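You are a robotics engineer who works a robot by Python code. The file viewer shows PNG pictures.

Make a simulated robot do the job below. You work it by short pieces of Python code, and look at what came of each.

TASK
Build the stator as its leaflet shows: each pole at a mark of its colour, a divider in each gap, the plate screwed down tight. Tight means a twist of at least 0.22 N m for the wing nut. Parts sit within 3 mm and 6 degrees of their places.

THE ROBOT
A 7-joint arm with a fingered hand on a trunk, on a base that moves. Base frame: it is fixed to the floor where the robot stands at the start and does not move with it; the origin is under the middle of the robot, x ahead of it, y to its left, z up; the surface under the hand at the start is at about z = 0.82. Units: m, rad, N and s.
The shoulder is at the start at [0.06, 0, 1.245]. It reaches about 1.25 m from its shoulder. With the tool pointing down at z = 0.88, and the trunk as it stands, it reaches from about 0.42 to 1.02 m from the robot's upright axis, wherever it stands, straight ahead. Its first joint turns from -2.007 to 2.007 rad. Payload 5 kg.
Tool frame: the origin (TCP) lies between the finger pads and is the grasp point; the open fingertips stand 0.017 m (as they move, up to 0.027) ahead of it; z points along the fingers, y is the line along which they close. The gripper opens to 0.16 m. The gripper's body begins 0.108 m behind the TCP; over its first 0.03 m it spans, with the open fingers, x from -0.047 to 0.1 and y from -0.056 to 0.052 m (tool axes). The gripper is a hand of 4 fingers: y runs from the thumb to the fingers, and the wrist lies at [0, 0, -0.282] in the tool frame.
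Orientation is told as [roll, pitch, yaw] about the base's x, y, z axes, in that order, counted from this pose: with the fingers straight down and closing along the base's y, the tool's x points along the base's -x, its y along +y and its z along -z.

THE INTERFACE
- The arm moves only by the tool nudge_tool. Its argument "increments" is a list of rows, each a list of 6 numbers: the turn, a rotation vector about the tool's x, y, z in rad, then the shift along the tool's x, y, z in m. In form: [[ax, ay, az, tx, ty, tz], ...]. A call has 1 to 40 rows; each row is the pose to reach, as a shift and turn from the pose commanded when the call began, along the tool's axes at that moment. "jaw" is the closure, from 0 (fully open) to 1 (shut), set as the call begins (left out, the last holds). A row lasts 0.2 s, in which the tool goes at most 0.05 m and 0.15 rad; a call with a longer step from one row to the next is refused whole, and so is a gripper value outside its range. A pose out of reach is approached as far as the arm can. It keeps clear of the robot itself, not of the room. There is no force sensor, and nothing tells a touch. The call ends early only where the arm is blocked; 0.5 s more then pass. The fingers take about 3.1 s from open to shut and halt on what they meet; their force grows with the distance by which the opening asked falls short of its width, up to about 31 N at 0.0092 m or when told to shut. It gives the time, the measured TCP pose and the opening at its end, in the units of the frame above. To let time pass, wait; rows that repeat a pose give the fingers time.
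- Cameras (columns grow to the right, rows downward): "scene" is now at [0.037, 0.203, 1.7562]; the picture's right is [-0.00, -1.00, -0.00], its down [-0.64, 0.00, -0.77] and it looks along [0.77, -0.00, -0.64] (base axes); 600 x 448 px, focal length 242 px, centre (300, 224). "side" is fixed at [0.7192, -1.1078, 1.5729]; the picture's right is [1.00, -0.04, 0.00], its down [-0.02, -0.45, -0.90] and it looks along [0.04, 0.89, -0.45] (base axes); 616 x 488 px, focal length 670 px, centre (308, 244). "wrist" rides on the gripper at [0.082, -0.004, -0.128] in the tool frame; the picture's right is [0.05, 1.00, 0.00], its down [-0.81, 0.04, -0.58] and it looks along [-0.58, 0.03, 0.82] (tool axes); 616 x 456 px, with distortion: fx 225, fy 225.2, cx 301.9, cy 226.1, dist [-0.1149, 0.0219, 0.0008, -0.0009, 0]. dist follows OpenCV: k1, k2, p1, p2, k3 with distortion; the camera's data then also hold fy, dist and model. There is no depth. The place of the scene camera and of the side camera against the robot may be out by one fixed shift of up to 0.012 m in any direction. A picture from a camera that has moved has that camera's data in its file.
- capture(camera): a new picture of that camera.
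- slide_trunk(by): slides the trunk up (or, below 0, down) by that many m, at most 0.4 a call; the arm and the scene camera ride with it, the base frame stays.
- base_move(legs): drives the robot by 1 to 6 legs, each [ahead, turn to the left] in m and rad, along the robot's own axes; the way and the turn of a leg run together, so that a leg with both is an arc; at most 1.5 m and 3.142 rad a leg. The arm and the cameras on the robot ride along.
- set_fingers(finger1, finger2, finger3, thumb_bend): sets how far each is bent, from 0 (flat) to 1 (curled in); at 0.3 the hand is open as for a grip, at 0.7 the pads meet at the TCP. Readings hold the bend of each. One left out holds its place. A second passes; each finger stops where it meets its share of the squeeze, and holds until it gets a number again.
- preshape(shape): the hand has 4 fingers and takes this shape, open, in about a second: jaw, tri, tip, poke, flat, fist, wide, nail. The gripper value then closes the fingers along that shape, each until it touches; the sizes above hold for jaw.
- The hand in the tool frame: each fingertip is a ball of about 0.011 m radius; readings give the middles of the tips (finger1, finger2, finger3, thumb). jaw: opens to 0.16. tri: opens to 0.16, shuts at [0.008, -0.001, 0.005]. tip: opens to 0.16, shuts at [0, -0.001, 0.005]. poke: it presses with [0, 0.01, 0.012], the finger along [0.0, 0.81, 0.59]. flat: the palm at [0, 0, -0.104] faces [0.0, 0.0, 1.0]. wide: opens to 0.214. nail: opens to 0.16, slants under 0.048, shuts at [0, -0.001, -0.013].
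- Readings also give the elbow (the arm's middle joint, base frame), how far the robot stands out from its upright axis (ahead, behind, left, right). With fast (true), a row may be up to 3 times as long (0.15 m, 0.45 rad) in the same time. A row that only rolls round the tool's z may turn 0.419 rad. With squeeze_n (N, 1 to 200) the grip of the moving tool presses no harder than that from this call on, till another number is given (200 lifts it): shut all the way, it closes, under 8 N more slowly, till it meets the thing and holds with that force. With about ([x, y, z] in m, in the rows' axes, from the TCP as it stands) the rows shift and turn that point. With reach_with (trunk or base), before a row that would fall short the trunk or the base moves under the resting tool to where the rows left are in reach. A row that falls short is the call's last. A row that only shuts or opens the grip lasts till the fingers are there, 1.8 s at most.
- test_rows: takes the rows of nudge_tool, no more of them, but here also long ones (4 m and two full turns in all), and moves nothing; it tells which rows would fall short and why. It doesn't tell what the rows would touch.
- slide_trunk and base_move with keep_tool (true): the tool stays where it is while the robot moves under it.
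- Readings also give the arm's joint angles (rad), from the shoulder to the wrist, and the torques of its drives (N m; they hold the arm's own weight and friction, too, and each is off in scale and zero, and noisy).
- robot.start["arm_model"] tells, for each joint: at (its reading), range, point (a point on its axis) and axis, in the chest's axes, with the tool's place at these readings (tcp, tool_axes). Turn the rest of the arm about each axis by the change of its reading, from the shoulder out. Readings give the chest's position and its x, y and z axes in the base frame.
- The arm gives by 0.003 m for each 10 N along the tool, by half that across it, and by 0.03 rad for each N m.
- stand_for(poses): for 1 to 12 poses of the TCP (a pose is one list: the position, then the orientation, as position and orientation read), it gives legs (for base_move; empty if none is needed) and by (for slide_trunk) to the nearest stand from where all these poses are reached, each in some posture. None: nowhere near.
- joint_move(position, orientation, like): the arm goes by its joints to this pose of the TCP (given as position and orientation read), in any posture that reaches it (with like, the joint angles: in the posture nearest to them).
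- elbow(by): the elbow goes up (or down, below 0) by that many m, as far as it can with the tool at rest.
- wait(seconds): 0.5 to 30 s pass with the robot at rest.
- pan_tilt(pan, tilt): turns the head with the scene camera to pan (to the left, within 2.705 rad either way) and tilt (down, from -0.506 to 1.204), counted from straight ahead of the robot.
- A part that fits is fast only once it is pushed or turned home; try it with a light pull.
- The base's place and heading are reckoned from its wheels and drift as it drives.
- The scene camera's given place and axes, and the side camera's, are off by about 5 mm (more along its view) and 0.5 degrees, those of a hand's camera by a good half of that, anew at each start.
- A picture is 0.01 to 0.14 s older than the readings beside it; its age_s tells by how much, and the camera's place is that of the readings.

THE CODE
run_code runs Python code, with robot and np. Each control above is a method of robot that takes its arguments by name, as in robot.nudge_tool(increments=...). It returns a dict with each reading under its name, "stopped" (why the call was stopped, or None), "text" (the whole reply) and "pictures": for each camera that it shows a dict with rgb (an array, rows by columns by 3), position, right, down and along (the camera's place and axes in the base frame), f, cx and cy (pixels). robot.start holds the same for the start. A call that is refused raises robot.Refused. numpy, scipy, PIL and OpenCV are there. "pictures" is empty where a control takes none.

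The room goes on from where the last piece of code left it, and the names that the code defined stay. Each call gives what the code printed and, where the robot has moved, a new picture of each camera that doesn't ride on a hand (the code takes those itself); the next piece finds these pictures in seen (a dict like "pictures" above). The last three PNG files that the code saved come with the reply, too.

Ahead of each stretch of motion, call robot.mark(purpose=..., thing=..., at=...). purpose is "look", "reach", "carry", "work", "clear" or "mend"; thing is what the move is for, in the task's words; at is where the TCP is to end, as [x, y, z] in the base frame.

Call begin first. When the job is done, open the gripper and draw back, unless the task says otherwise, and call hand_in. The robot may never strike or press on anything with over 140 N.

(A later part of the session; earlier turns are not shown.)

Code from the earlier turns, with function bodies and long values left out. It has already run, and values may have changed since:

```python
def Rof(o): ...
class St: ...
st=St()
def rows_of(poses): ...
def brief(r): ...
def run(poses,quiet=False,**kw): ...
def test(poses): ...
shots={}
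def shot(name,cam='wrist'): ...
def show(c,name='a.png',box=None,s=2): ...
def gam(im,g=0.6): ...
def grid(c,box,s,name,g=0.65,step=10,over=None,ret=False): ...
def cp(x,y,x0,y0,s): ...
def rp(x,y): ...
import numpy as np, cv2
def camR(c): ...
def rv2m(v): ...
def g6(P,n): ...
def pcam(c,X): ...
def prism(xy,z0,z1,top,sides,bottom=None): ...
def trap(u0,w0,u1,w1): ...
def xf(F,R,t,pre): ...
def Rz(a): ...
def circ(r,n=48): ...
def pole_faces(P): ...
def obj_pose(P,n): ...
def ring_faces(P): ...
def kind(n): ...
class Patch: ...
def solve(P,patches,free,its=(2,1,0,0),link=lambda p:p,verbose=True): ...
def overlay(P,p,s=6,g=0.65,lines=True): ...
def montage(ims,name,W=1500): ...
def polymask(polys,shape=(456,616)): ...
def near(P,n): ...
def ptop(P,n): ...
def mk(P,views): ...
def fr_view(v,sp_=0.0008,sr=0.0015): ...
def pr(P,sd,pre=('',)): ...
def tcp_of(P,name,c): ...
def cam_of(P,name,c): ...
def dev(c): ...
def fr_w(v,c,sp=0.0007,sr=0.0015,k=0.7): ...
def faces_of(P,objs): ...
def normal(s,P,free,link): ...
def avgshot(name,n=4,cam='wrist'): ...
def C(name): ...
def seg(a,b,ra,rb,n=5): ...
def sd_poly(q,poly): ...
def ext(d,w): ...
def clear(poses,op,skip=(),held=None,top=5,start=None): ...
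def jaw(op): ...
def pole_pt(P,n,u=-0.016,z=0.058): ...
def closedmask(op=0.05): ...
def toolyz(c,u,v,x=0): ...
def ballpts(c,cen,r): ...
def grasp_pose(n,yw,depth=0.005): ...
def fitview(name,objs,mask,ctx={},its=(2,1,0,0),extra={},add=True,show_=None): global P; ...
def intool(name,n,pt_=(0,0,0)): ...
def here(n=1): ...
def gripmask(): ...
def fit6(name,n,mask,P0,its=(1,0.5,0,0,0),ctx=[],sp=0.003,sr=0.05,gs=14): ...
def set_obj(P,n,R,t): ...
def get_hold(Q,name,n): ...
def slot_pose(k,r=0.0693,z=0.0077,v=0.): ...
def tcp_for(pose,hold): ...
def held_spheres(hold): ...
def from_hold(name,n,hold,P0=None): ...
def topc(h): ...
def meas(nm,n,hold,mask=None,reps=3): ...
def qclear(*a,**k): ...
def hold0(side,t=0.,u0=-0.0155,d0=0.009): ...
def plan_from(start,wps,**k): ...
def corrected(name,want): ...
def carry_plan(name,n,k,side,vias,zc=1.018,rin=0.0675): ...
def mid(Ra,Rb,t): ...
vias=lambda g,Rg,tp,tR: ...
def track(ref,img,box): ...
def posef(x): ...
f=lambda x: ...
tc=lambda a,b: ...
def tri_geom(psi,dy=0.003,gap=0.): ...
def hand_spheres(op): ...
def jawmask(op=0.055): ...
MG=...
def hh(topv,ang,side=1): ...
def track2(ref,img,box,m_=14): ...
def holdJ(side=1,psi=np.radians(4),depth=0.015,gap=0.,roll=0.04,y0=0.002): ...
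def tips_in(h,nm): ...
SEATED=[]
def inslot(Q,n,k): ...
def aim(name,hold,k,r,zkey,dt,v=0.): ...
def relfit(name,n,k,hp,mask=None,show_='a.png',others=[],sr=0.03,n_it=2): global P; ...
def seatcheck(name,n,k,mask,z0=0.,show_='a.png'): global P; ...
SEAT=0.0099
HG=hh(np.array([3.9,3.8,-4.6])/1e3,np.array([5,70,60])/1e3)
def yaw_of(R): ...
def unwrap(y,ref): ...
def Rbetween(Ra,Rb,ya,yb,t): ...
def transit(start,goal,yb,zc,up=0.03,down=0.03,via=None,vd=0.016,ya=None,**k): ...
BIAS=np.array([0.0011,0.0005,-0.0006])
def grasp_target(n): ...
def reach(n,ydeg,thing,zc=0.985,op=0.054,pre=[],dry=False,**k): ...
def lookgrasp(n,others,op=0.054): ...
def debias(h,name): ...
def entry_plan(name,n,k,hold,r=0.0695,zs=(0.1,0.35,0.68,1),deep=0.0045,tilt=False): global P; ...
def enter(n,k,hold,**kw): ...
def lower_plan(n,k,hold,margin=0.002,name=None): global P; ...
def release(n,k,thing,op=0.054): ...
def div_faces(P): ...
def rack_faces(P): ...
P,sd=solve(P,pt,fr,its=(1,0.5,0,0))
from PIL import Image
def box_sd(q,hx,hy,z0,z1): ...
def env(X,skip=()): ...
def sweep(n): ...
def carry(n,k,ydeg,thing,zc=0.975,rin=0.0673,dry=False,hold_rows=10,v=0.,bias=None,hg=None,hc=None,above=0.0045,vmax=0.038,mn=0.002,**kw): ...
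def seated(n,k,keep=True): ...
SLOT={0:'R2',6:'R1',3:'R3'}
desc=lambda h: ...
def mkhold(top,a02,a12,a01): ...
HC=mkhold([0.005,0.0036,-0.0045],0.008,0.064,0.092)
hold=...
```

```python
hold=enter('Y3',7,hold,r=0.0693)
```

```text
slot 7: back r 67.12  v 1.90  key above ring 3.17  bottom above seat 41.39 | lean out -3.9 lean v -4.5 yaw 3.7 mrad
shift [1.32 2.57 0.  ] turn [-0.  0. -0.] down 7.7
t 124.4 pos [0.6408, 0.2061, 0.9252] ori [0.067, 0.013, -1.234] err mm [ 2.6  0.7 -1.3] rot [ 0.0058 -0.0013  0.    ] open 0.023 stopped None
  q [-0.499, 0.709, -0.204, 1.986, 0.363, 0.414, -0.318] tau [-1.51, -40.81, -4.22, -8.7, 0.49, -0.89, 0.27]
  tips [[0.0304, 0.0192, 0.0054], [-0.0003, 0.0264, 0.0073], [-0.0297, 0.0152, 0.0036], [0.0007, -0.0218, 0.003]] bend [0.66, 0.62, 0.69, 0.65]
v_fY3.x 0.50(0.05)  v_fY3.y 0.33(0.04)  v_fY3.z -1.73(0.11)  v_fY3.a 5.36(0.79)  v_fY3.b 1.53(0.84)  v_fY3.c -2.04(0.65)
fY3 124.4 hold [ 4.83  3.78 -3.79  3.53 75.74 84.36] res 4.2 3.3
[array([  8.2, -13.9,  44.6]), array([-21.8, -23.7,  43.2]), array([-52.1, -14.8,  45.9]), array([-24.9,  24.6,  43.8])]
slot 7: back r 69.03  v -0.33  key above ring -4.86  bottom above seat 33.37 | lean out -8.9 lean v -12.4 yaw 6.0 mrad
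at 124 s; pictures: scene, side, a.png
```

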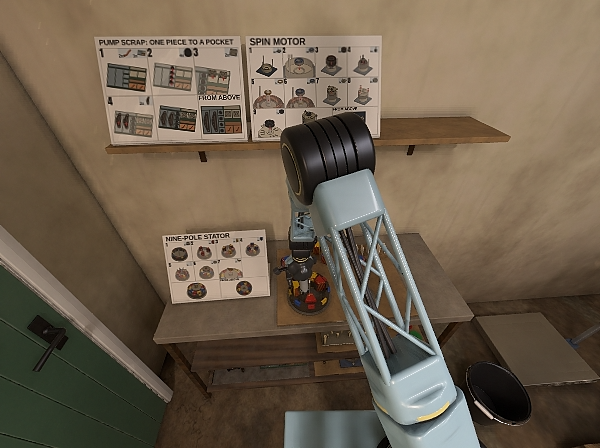

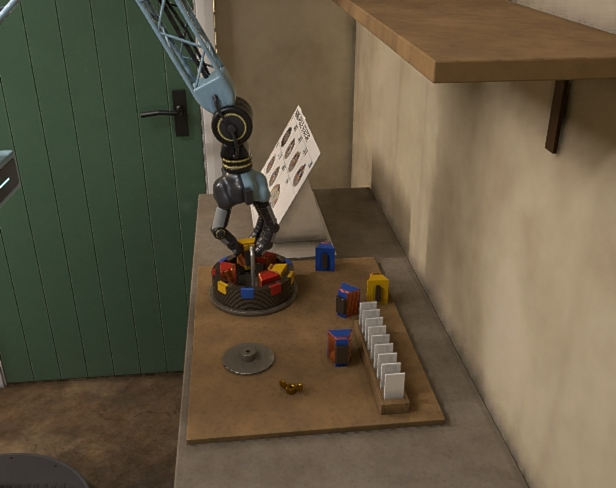

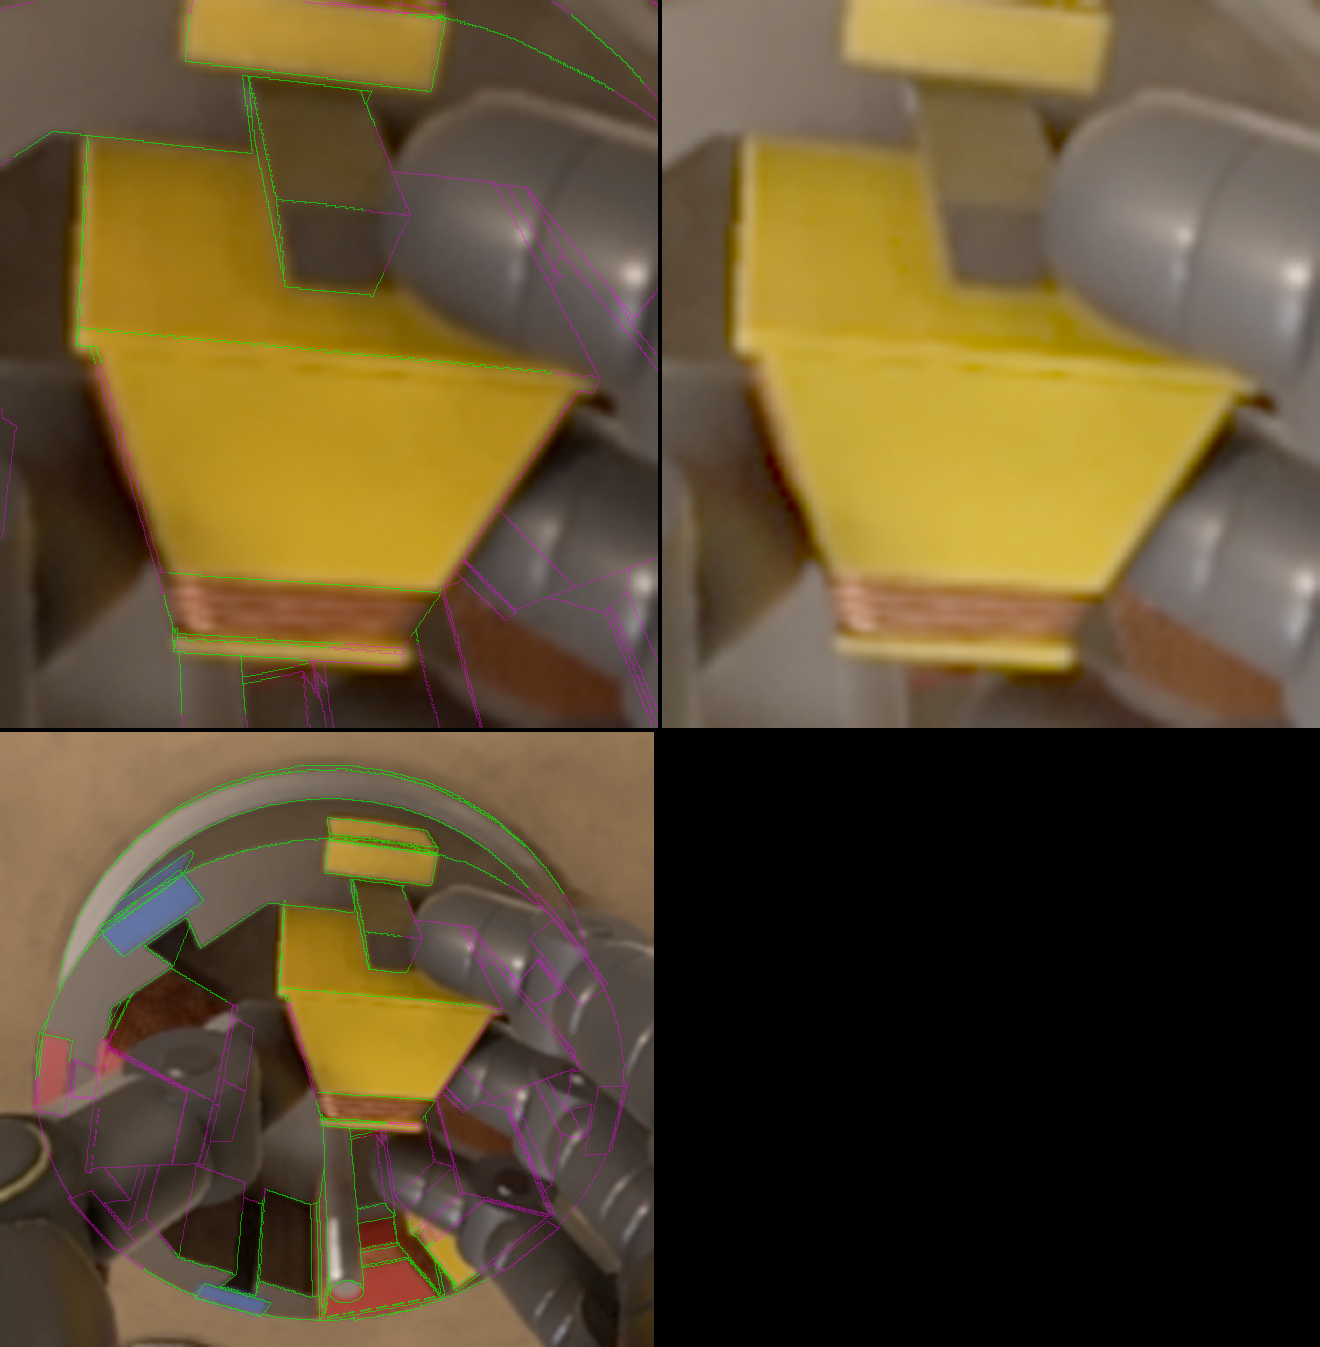

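```python
from scipy.optimize import minimize
def hclear(p,R,op,skip=(),keys=('f1','f2','f3','th'),ups=(0,0.01,0.02,0.03)):
    S=hand_spheres(op);best={}
    for k in keys:
        X=np.vstack([S[k][:,:3]@R.T+p+[0,0,u] for u in ups]);rr=np.tile(S[k][:,3],len(ups))
        for o,d in env(X,skip).items(): best[k+'-'+o]=(d-rr).min()
    return best
def top(b,n=5): return ', '.join('%s %.1f'%(k,v*1e3) for k,v in sorted(b.items(),key=lambda a:a[1])[:n])
g,Rg=tcp_for(obj_pose(P,'Y1'),HG)
for op in (0.054,0.050,0.046,0.042):
    for dx,dy in ((0,0),(0.002,0),(0.002,0.002),(0.004,0),(0.002,-0.002)):
        print(op,dx,dy,top(hclear(g+Rg@[dx,dy,0],Rg,op),4))
```

```text
0.054 0 0 f1-B2 3.0, f1-Y1 3.0, f2-Y1 7.3, th-Y1 15.1
0.054 0.002 0 f1-B2 2.2, f1-Y1 4.4, f2-Y1 6.5, th-Y1 14.5
0.054 0.002 0.002 f1-B2 1.2, f1-Y1 5.9, f2-Y1 8.3, th-Y1 12.6
0.054 0.004 0 f1-B2 1.6, f2-Y1 5.7, f1-Y1 5.9, th-Y1 14.0
0.054 0.002 -0.002 f1-Y1 3.1, f1-B2 3.4, f2-Y1 4.7, f3-Y1 14.6
0.05 0 0 f1-Y1 1.6, f1-B2 4.1, f2-Y1 5.5, th-Y1 13.2
0.05 0.002 0 f1-Y1 3.1, f1-B2 3.3, f2-Y1 4.7, th-Y1 12.6
0.05 0.002 0.002 f1-B2 2.1, f1-Y1 4.4, f2-Y1 6.5, th-Y1 10.7
0.05 0.004 0 f1-B2 2.7, f2-Y1 3.9, f1-Y1 4.8, th-Y1 12.1
0.05 0.002 -0.002 f1-Y1 2.0, f2-Y1 2.8, f1-B2 4.7, f3-Y1 12.8
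0.046 0 0 f1-Y1 0.3, f2-Y1 3.6, f1-B2 5.2, th-Y1 11.3
0.046 0.002 0 f1-Y1 2.0, f2-Y1 2.8, f1-B2 4.5, th-Y1 10.7
0.046 0.002 0.002 f1-Y1 3.1, f1-B2 3.2, f2-Y1 4.7, th-Y1 8.8
0.046 0.004 0 f2-Y1 2.0, f1-B2 3.5, f1-Y1 3.8, th-Y1 10.2
0.046 0.002 -0.002 f2-Y1 1.0, f1-Y1 1.1, f1-B2 5.8, f3-Y1 11.1
0.042 0 0 f1-Y1 -0.7, f2-Y1 1.8, f1-B2 6.5, th-Y1 9.4
0.042 0.002 0 f2-Y1 1.0, f1-Y1 1.1, f1-B2 5.6, th-Y1 8.8
0.042 0.002 0.002 f1-Y1 2.0, f2-Y1 2.8, f1-B2 4.4, th-Y1 6.9
0.042 0.004 0 f2-Y1 0.2, f1-Y1 3.0, f1-B2 4.4, th-Y1 8.2
0.042 0.002 -0.002 f2-Y1 -0.8, f1-Y1 0.6, f1-B2 6.8, f3-Y1 9.4
at 124 s; pictures: none, as the robot has not moved
```

```python
run(lower_plan('Y3',7,hold)); release('Y3',7,'yellow pole',op=0.050)
```

```text
shift [-1.07  0.87  0.  ] down 0.005 limited by R1 left to slide 25.1
t 125.2 pos [0.6384, 0.2079, 0.9204] ori [0.07, 0.011, -1.234] err mm [ 1.3  1.6 -1.1] rot [ 0.0049 -0.0047  0.    ] open 0.023 stopped None
  q [-0.501, 0.716, -0.201, 1.99, 0.367, 0.401, -0.316] tau [-1.48, -40.72, -3.51, -7.45, 0.54, -0.65, 0.25]
  tips [[0.0304, 0.0192, 0.0054], [-0.0003, 0.0264, 0.0073], [-0.0297, 0.0152, 0.0036], [0.0007, -0.0218, 0.003]] bend [0.66, 0.62, 0.69, 0.65]
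t 127.5 pos [0.6385, 0.2066, 0.9326] ori [0.07, 0.013, -1.233] err mm [ 1.4  0.3 -0.9] rot [ 0.0067 -0.0041  0.001 ] open 0.0493 stopped None
  q [-0.504, 0.693, -0.209, 1.991, 0.358, 0.422, -0.311] tau [-2.11, -38.11, -4.73, -6.52, 0.29, -0.48, 0.32]
  tips [[0.0299, 0.0347, 0.0062], [-0.0007, 0.0367, 0.0073], [-0.03, 0.0351, 0.0057], [0.0006, -0.0365, 0.0035]] bend [0.58, 0.57, 0.58, 0.58]
v_sY3.x 0.30(0.05)  v_sY3.y -0.40(0.04)  v_sY3.z -0.29(0.10)  v_sY3.a 5.84(0.73)  v_sY3.b 0.84(0.81)  v_sY3.c -3.22(0.61)
res [np.float64(2.9)]
slot 7: back r 69.83  v -0.20  key above ring -35.61  bottom above seat 2.61 | lean out 2.3 lean v -8.0 yaw -4.7 mrad
at 127 s; pictures: scene, side, a.png
```

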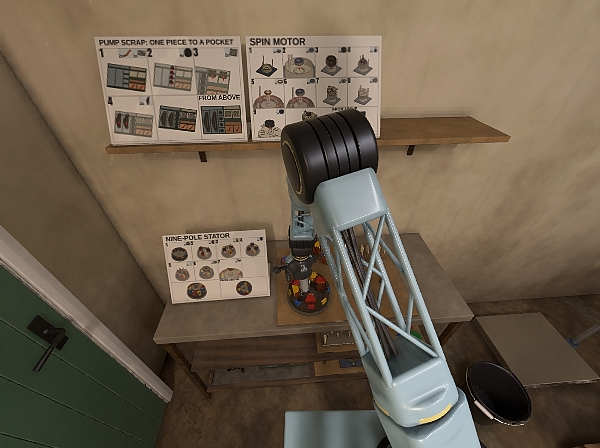

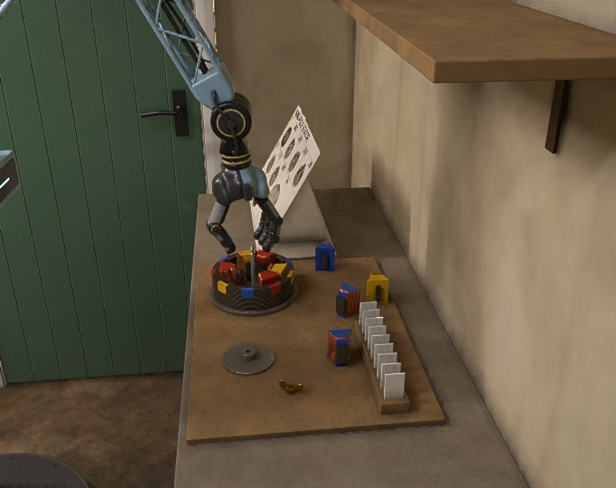

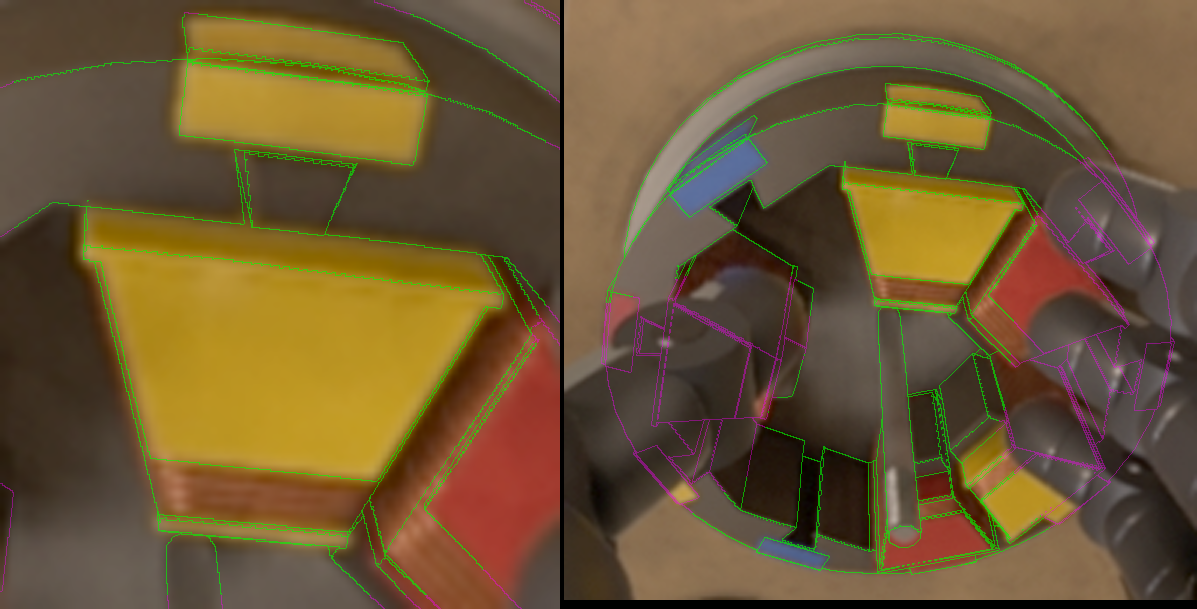

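```python
seated('Y3',7)
def reach(n,ydeg,thing,zc=0.985,op=0.054,pre=[],dry=False,goal=None,tst=False,**k):
    g=goal if goal is not None else grasp_target(n)
    pl,yb=transit(pre[-1] if pre else (st.p,st.R),g,np.radians(ydeg),zc,down=k.pop('down',0.035),**k);pl=pre+pl
    m=clear(pl,op,top=8);print('yaw',np.degrees(yb))
    if tst: test(pl)
    if dry or m<0.002: return False
    robot.mark(purpose='reach',thing=thing,at=[float(a) for a in g[0]])
    r=run(pl,jaw=jaw(op));st.yaw=yb;avgshot('g'+n);return True
g,Rg=tcp_for(obj_pose(P,'Y1'),HG);goal=(g+Rg@[0.002,0.001,0]+[0,0,0.012]-BIAS*[0.5,0.5,1],Rg)
reach('Y1',94,'yellow pole',zc=0.985,op=0.05,goal=goal,dry=True,tst=True)
print(robot.start['arm_model'])
for nm in ['a1','gR1','p2']: print(nm,shots[nm].get('rd',shots[nm].get('r',{})).get('joint angles'))
```

```text
clear: f1-Y1 4.3@25, f2-Y1 6.0@25, f1-B2 9.0@25, th-Y1 11.1@25, th-stud 14.1@5, f3-R1 17.6@0, f2-R1 17.7@0, f3-Y1 17.8@25 | rows 26
yaw 94.33281535788842
26 every row is in reach
fingertips at the last pose, as now bent (base frame): [[0.882, 0.09, 0.892], [0.879, 0.12, 0.891], [0.878, 0.15, 0.892], [0.952, 0.126, 0.889]]
{'at': [0.8409, 0.38642, 0.30404, 1.82457, -0.13771, 0.95103, -2.04867], 'range': [[-1.95477, 1.95477], [-0.31416, 2.70526], [-2.56563, 2.56563], [0.03491, 2.56563], [-2.86234, 2.86234], [-2.00713, 2.00713], [-3.00197, 3.00197]], 'point': [[0.0599, 0.0001, -0.0999], [0.0599, 0.0001, 0.0001], [0.0976, -0.042, 0.1388], [0.2204, -0.1599, 0.4469], [0.3464, -0.2318, 0.3962], [0.573, -0.349, 0.2142], [0.5731, -0.3489, 0.1442]], 'axis': [[0.0001, -0.0001, -1.0], [0.7453, 0.6667, 0.0], [0.2512, -0.2808, 0.9263], [0.5262, 0.8428, 0.1128], [0.7233, -0.3739, -0.5806], [0.4599, 0.888, 0.001], [0.0008, 0.0007, -1.0]], 'slides': [False, False, False,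 False, False, False, False], 'tcp': [0.5733, -0.3488, -0.0675], 'tool_axes': [[-1.0, -0.0001, -0.0008], [-0.0001, 1.0, 0.0007], [0.0008, 0.0007, -1.0]]}
a1 [-0.033, 0.923, 0.333, 1.466, -0.365, 0.812, -2.456]
gR1 [-0.469, 1.168, -0.37, 1.103, 0.417, 0.874, 0.115]
p2 [-0.061, 0.709, 0.251, 1.81, -0.271, 0.654, -1.1]
at 127 s; pictures: scene, side
```

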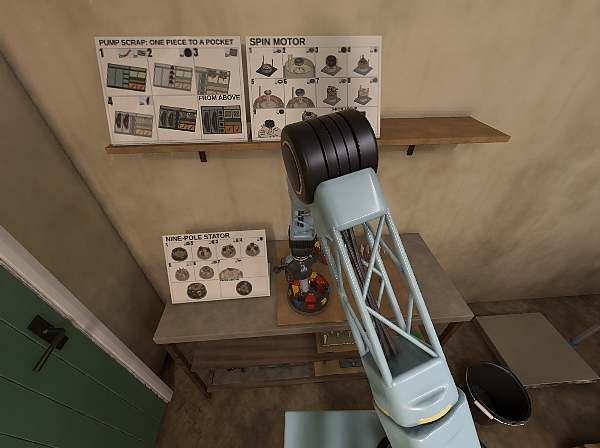

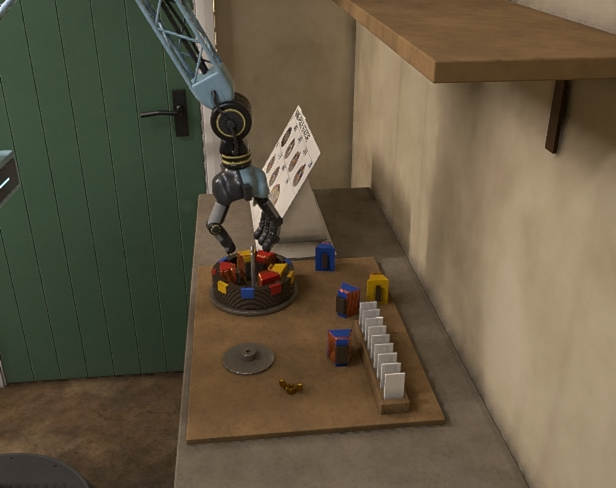

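```python
if reach('Y1',94,'yellow pole',zc=0.988,op=0.05,goal=goal): 
    lookgrasp('Y1',['B2','D1','B3'],op=0.05)
    p,R=tcp_of(P,'gY1',shots['gY1']);print(top(hclear(p,R,0.05,ups=(0,))))
```

```text
clear: f1-Y1 4.3@25, f2-Y1 6.0@25, f1-B2 9.0@25, th-Y1 11.1@25, th-stud 17.1@5, f3-R1 17.6@0, f2-R1 17.7@0, f3-Y1 17.8@25 | rows 26
yaw 94.33281535788842
t 133.2 pos [0.9145, 0.1219, 0.8946] ori [0.067, 0.008, 1.648] err mm [ 0.7 -0.6 -1.3] rot [-0.0028 -0.0031  0.0016] open 0.0493 stopped None
  q [0.044, 1.208, 0.414, 0.997, -0.443, 1.082, -2.861] tau [-1.82, -53.64, 3.73, -10.33, 0.47, -0.3, 0.33]
  tips [[0.0299, 0.0347, 0.0062], [-0.0007, 0.0367, 0.0073], [-0.03, 0.0351, 0.0057], [0.0006, -0.0365, 0.0035]] bend [0.58, 0.57, 0.58, 0.58]
v_gY1.x 1.17(0.21)  v_gY1.y 0.72(0.16)  v_gY1.z -0.93(0.22)  v_gY1.a -1.20(1.76)  v_gY1.b -2.45(2.05)  v_gY1.c -0.93(2.07)  Y1.x 912.40(0.17)  Y1.y 101.96(0.18)  Y1.c -1566.50(4.74)
res [np.float64(2.7), np.float64(3.2), np.float64(2.7)]
[ 2.33  2.36  7.07  6.37 67.48 70.32]
f1-Y1 3.2, f2-Y1 5.3, f1-B2 9.7, th-Y1 12.3, f3-Y1 17.1
at 133 s; pictures: scene, side, a.png
```

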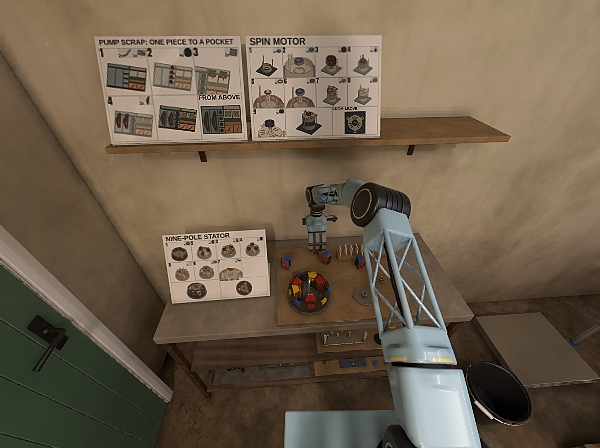

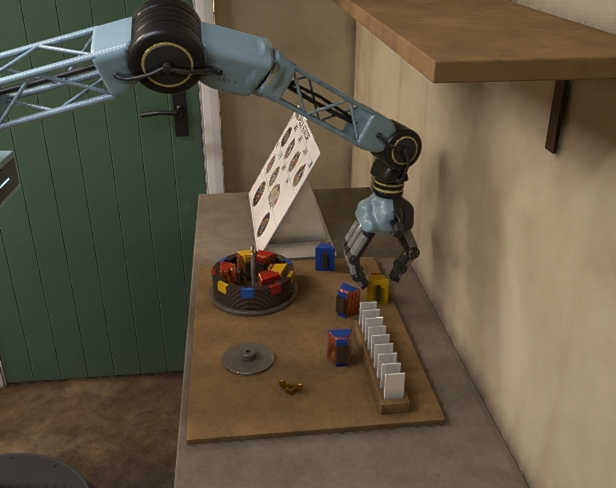

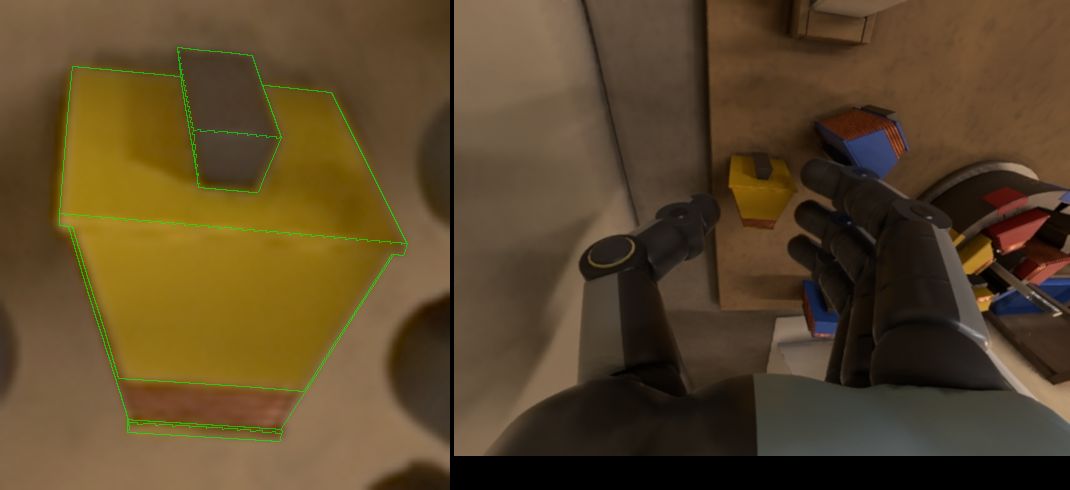

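```python
ok=carry('Y1',1,49,'yellow pole',zc=0.988,v=0.001,via=[(0.67,0.095)],dry=True)
g,Rg=tcp_for(obj_pose(P,'Y1'),HG);print(top(hclear(g+Rg@[0.0012,0,0],Rg,0.05)))
gc,Rc=corrected('gY1',(g+Rg@[0.0012,0,0],Rg));print(gc-st.p)
```

```text
clear: held-R2 5.4@13, f3-stud 8.9@12, held-ring 11.4@13, f1-B2 14.3@0, held-stud 18.5@11, body-wall 24.0@0, held-R3 26.8@13, held-B2 29.9@2 | rows 14
clear: f3-stud 7.9@0, f2-R2 15.3@1, f3-R2 18.7@1 | rows 2
yaw 49.29276985560989 rows 16
f1-Y1 2.5, f1-B2 3.7, f2-Y1 5.0, th-Y1 12.9, f3-Y1 15.0
[ 0.0006  0.0003 -0.0117]
at 133 s; pictures: none, as the robot has not moved
```

```python
run([(st.p+(gc-st.p)*a,Rc) for a in (0.45,0.9,1)],quiet=True)
if carry('Y1',1,49,'yellow pole',zc=0.988,v=0.001,via=[(0.67,0.095)],bias=[0.0008,0.001,-0.0003],mn=0.004): hold=relfit('eY1','Y1',1,HC)
```

```text
clear: held-R2 5.6@13, f3-stud 8.9@12, f1-B2 9.3@0, held-ring 11.8@13, held-stud 18.0@11, body-wall 22.7@0, held-R3 26.9@13, f2-B2 27.0@0 | rows 14
clear: f3-stud 7.8@0, f2-R2 15.3@1, f3-R2 18.7@1 | rows 2
yaw 49.29276985560989 rows 16
t 139.9 pos [0.6211, 0.1289, 0.9331] ori [0.063, 0.006, 0.862] err mm [-1.1  0.1 -0.9] rot [ 0.0009 -0.002   0.0017] open 0.0222 stopped None
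  q [-0.003, 0.688, 0.248, 2.009, -0.225, 0.515, -2.033] tau [-0.53, -38.54, 0.79, -6.34, 0.39, -0.26, 0.27]
  tips [[0.0298, 0.0202, 0.006], [-0.0003, 0.0262, 0.0073], [-0.0304, 0.0158, 0.0045], [0.0006, -0.0223, 0.0044]] bend [0.66, 0.62, 0.68, 0.65]
v_eY1.x -0.53(0.05)  v_eY1.y 0.72(0.05)  v_eY1.z 0.34(0.12)  v_eY1.a 0.65(0.93)  v_eY1.b 0.41(1.00)  v_eY1.c 1.54(0.70)
eY1 139.9 hold [ 3.28  3.53 -4.21 53.15 79.54 97.15] res 3.2 2.7
[array([  9.8, -14.7,  45.1]), array([-19.5, -23.7,  42.7]), array([-50.5, -16.1,  43. ]), array([-23.2,  24.7,  41.8])]
slot 1: back r 64.77  v 0.57  key above ring 3.82  bottom above seat 42.05 | lean out 46.6 lean v -10.7 yaw -2.8 mrad
at 140 s; pictures: scene, side, a.png
```

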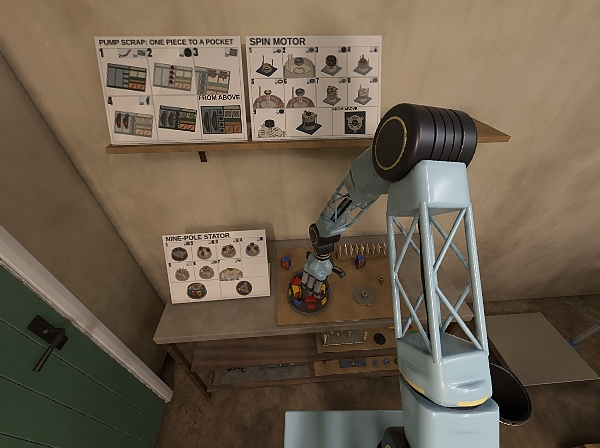

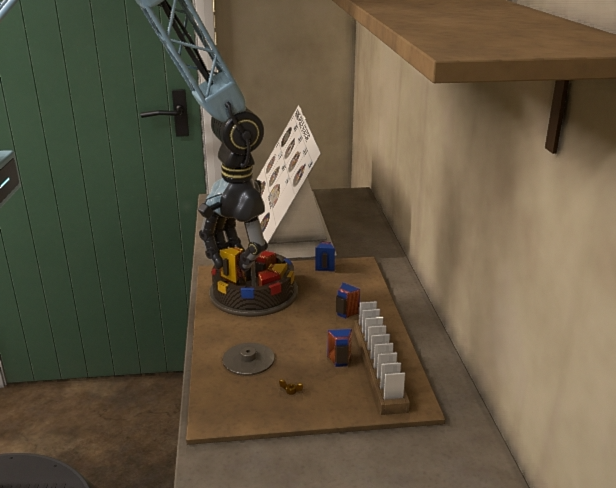

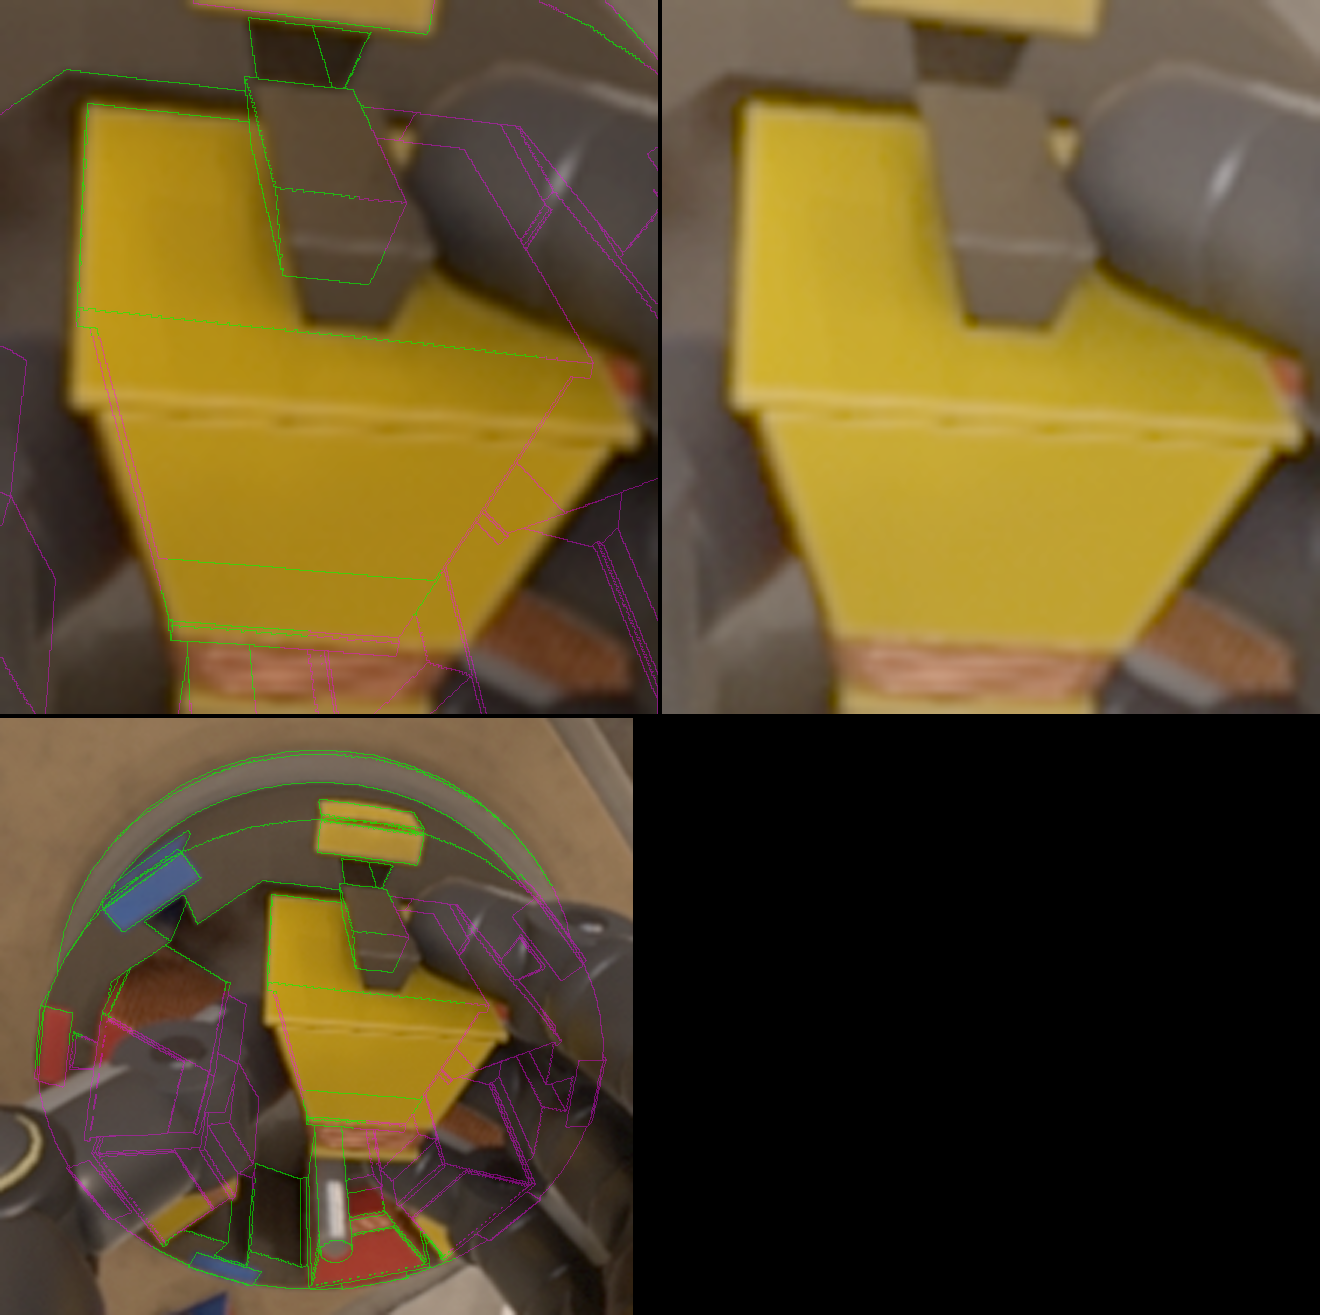

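```python
hp=mkhold([0.005,0.0036,-0.016],0.0,0.064,0.092)
hold=relfit('eY1','Y1',1,hp,mask=MG,sr=0.06)
avgshot('side5',cam='side');Image.fromarray(gam(shots['side5']['rgb'])[200:330,190:320]).resize((1040,1040),Image.BICUBIC).save('b.png')
Image.fromarray(gam(shots['eY1']['rgb'])[80:330,180:430]).resize((1250,1250),Image.BICUBIC).save('c.png')
```

```text
v_eY1.x -0.52(0.05)  v_eY1.y 0.71(0.05)  v_eY1.z 0.32(0.12)  v_eY1.a 0.91(0.93)  v_eY1.b 0.57(1.00)  v_eY1.c 1.42(0.70)
eY1 139.9 hold [  4.53   5.32 -16.11 -18.02  83.58  68.36] res 4.1 2.7
[array([  7.3, -14.9,  31.3]), array([-22.3, -23.1,  31. ]), array([-53.1, -14.5,  33.5]), array([-24.8,  25.5,  29.9])]
slot 1: back r 68.97  v 0.75  key above ring 17.39  bottom above seat 55.62 | lean out -23.8 lean v -21.1 yaw 25.1 mrad
at 140 s; pictures: a.png, b.png, c.png
```

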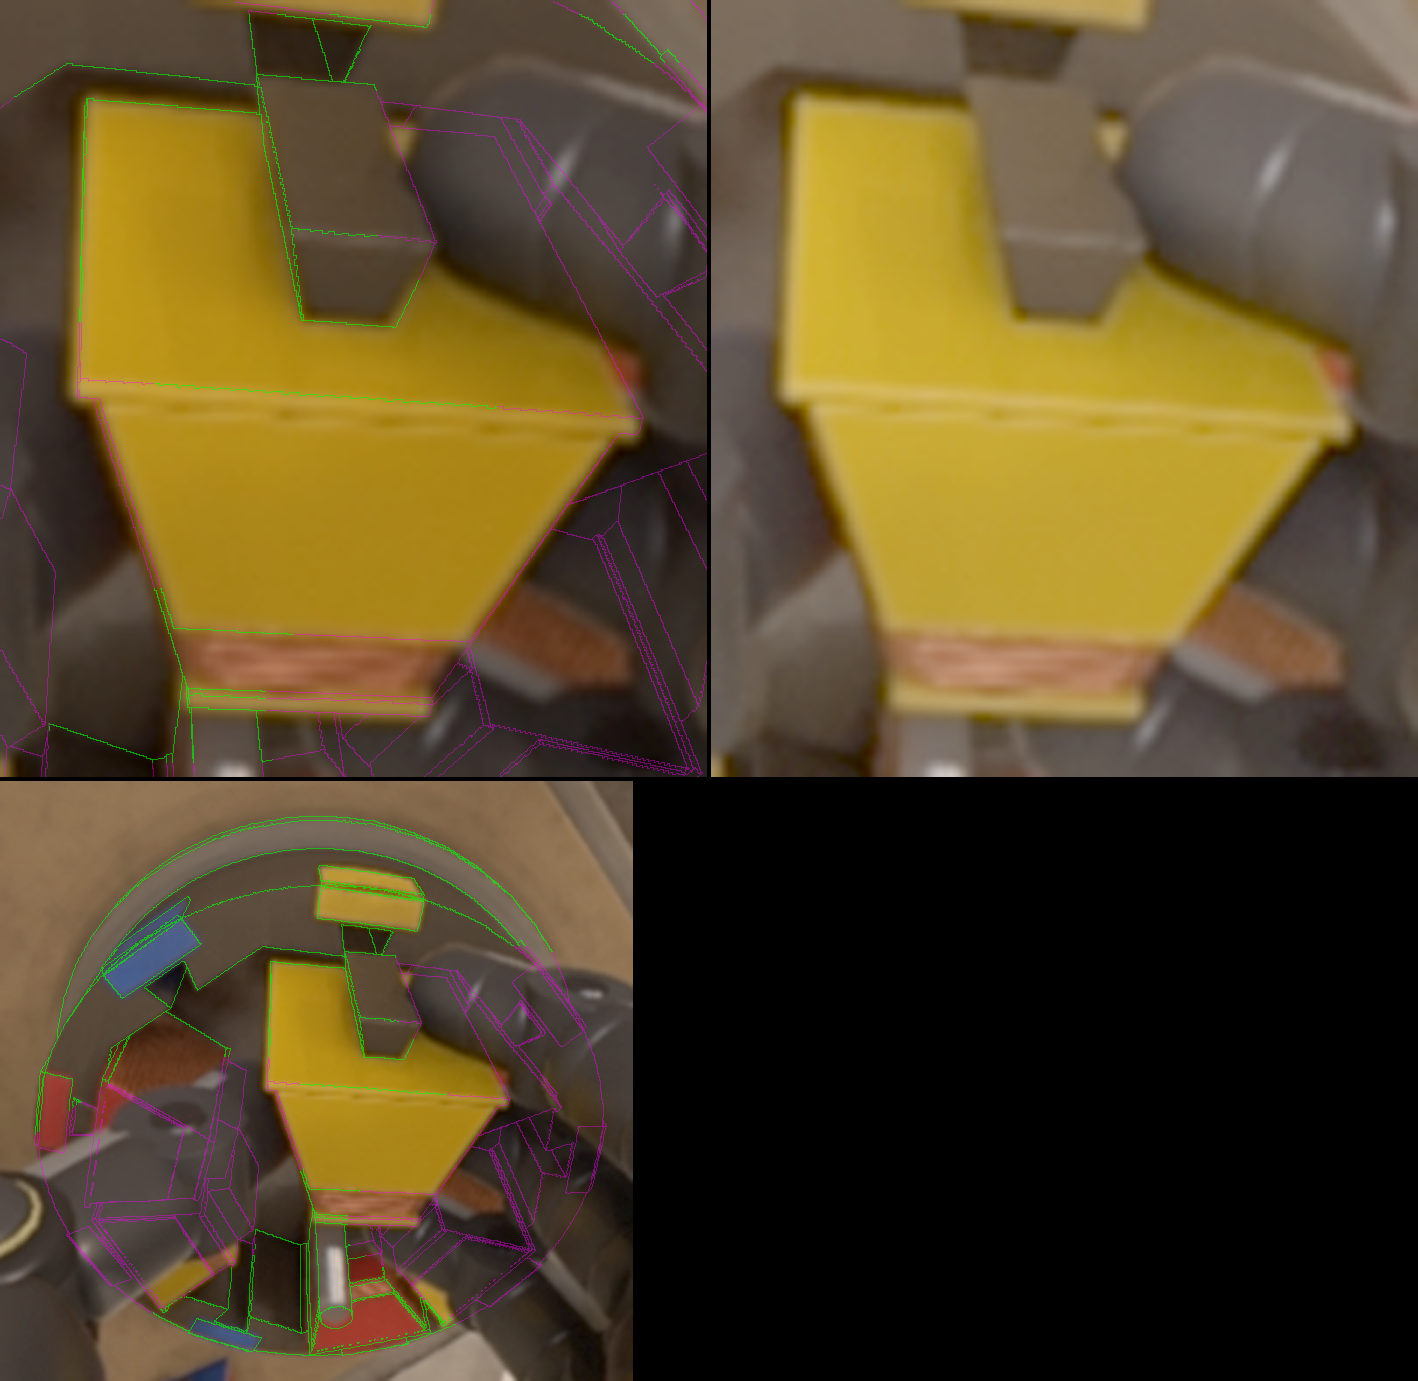

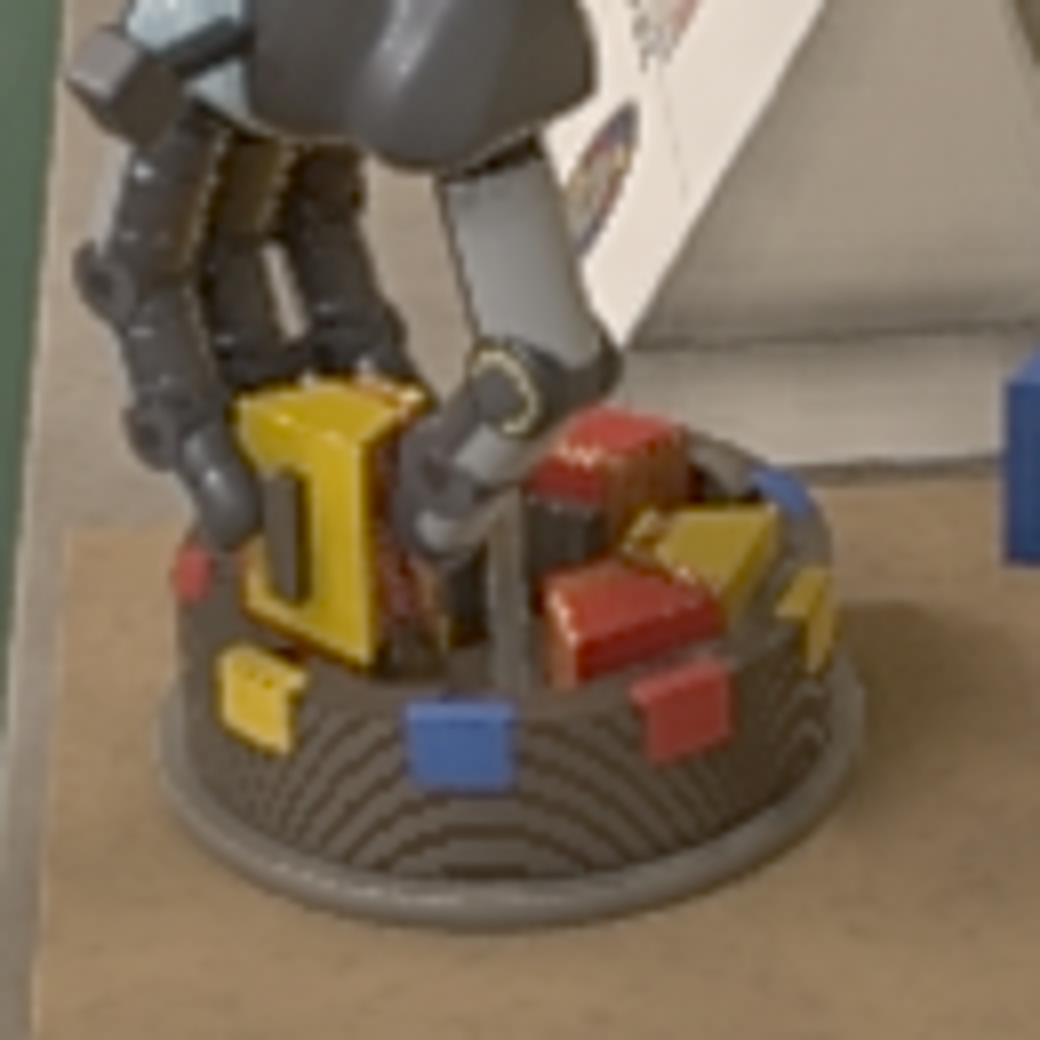

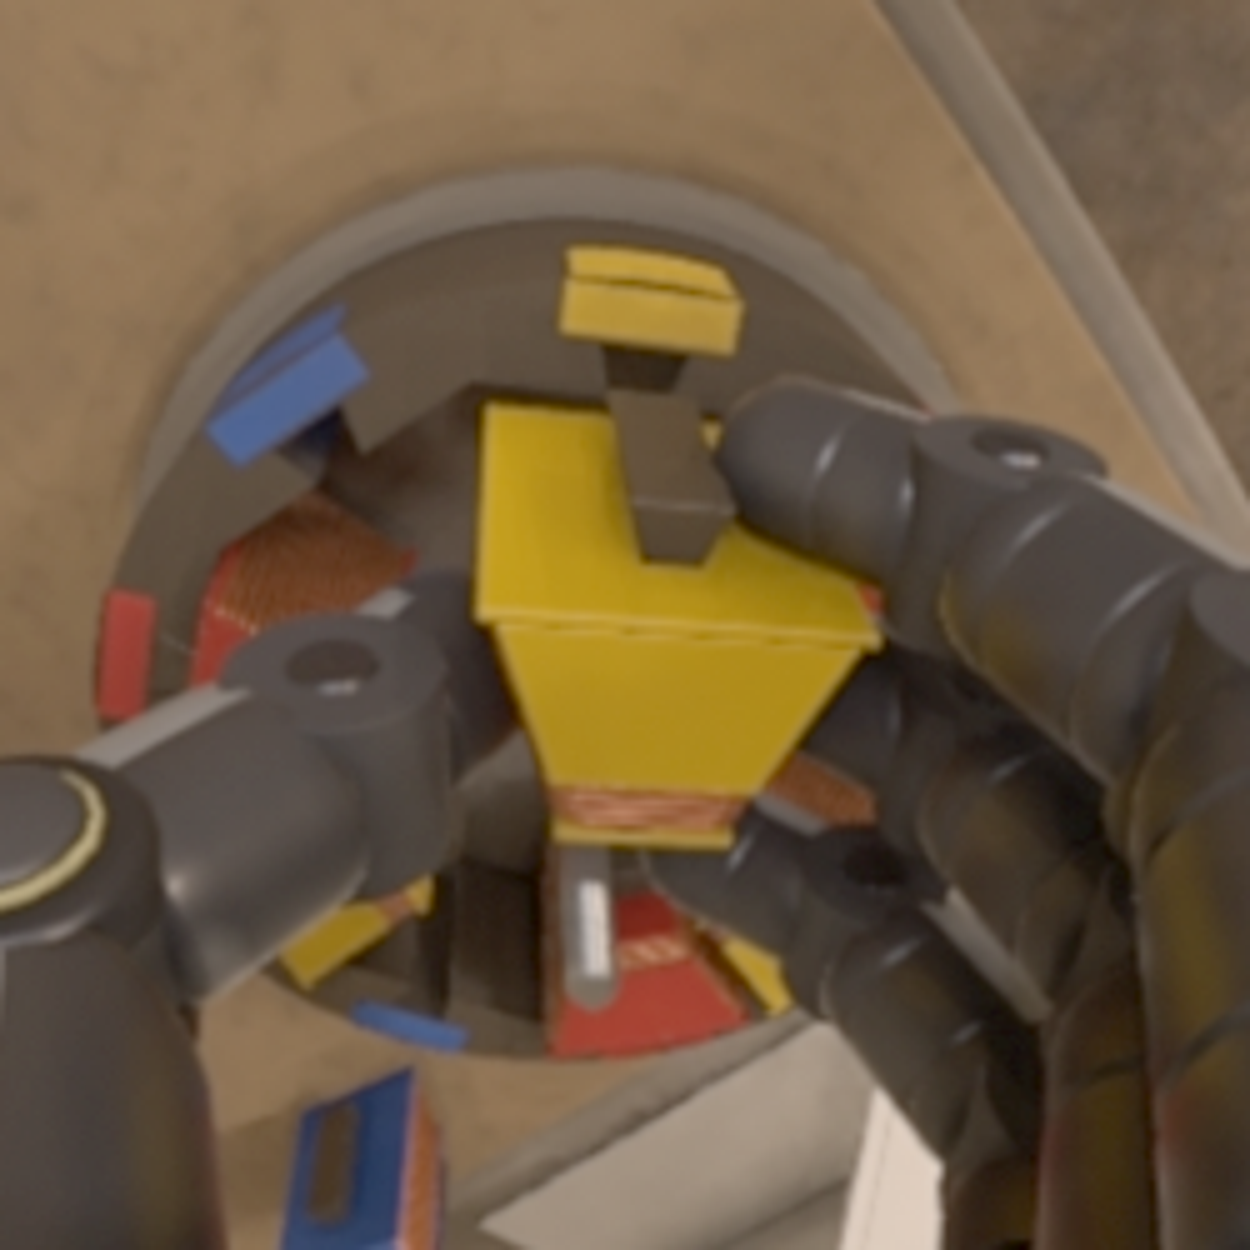

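```python
def corrected(name,want):
    p,R=tcp_of(P,name,shots[name]);pc,Rc=shots[name]['cmd']
    return pc+(want[0]-p),want[1]@R.T@Rc
pl,h=entry_plan('eY1','Y1',1,hold,r=0.0694,zs=(0.2,0.55,0.85,1),deep=-0.004,tilt=0.6)
p,R=tcp_of(P,'eY1',shots['eY1']);pe=p+pl[-1][0]-st.p;Re=pl[-1][1]@st.R.T@R
T=np.array(st.last['fingertips'])@Re.T+pe;print((T[:,2]-P['zb']-0.011-0.0685)*1e3,{k:np.round((v-0.011)*1e3,1) for k,v in env(T,['Y1']).items() if v.min()<0.025})
```

```text
slot 1: back r 68.21  v 0.49  key above ring 15.92  bottom above seat 54.14 | lean out -23.8 lean v -21.1 yaw 25.1 mrad
shift [-0.81 -1.52  0.35] turn [-12.6  14.3 -25.1] down 11.9
[3.0476 2.438  4.665  1.6219] {'stud': array([63.7, 37.9,  7.3, 36.9]), 'R2': array([10.5,  3. , 11.1, 33.2])}
at 140 s; pictures: none, as the robot has not moved
```

```python
pl,h=entry_plan('eY1','Y1',1,hold,r=0.0694,zs=(0.2,0.55,0.85,1),deep=-0.003,tilt=0.6)
run(pl);avgshot('fY1');hold=relfit('fY1','Y1',1,(h[0],h[1]+[0,0,0.0005]))
```

```text
slot 1: back r 68.21  v 0.49  key above ring 15.92  bottom above seat 54.14 | lean out -23.8 lean v -21.1 yaw 25.1 mrad
shift [-0.81 -1.52  0.35] turn [-12.6  14.3 -25.1] down 12.9
t 141.0 pos [0.6219, 0.1273, 0.922] ori [0.074, -0.006, 0.835] err mm [ 0.5 -0.   0.6] rot [-0.0019 -0.0002 -0.0003] open 0.0222 stopped None
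  q [0.012, 0.71, 0.251, 2.011, -0.216, 0.485, -2.03] tau [-1.24, -39.42, 0.51, -6.52, 0.56, -0.31, 0.33]
  tips [[0.0298, 0.0202, 0.006], [-0.0003, 0.0262, 0.0073], [-0.0304, 0.0158, 0.0045], [0.0006, -0.0223, 0.0044]] bend [0.66, 0.62, 0.68, 0.65]
v_fY1.x 0.60(0.04)  v_fY1.y 0.79(0.04)  v_fY1.z -0.10(0.11)  v_fY1.a -2.17(0.88)  v_fY1.b 0.21(0.93)  v_fY1.c 0.33(0.70)
fY1 141.0 hold [  4.41   5.41 -15.91  -9.85  80.37  55.65] res 4.3 2.8
[array([  7.4, -15.1,  31.6]), array([-22.4, -22.8,  31.1]), array([-53. , -13.9,  33.4]), array([-24.2,  25.7,  30.1])]
slot 1: back r 68.93  v 1.03  key above ring 3.70  bottom above seat 41.93 | lean out -3.9 lean v -6.7 yaw 11.9 mrad
at 141 s; pictures: scene, side, a.png
```

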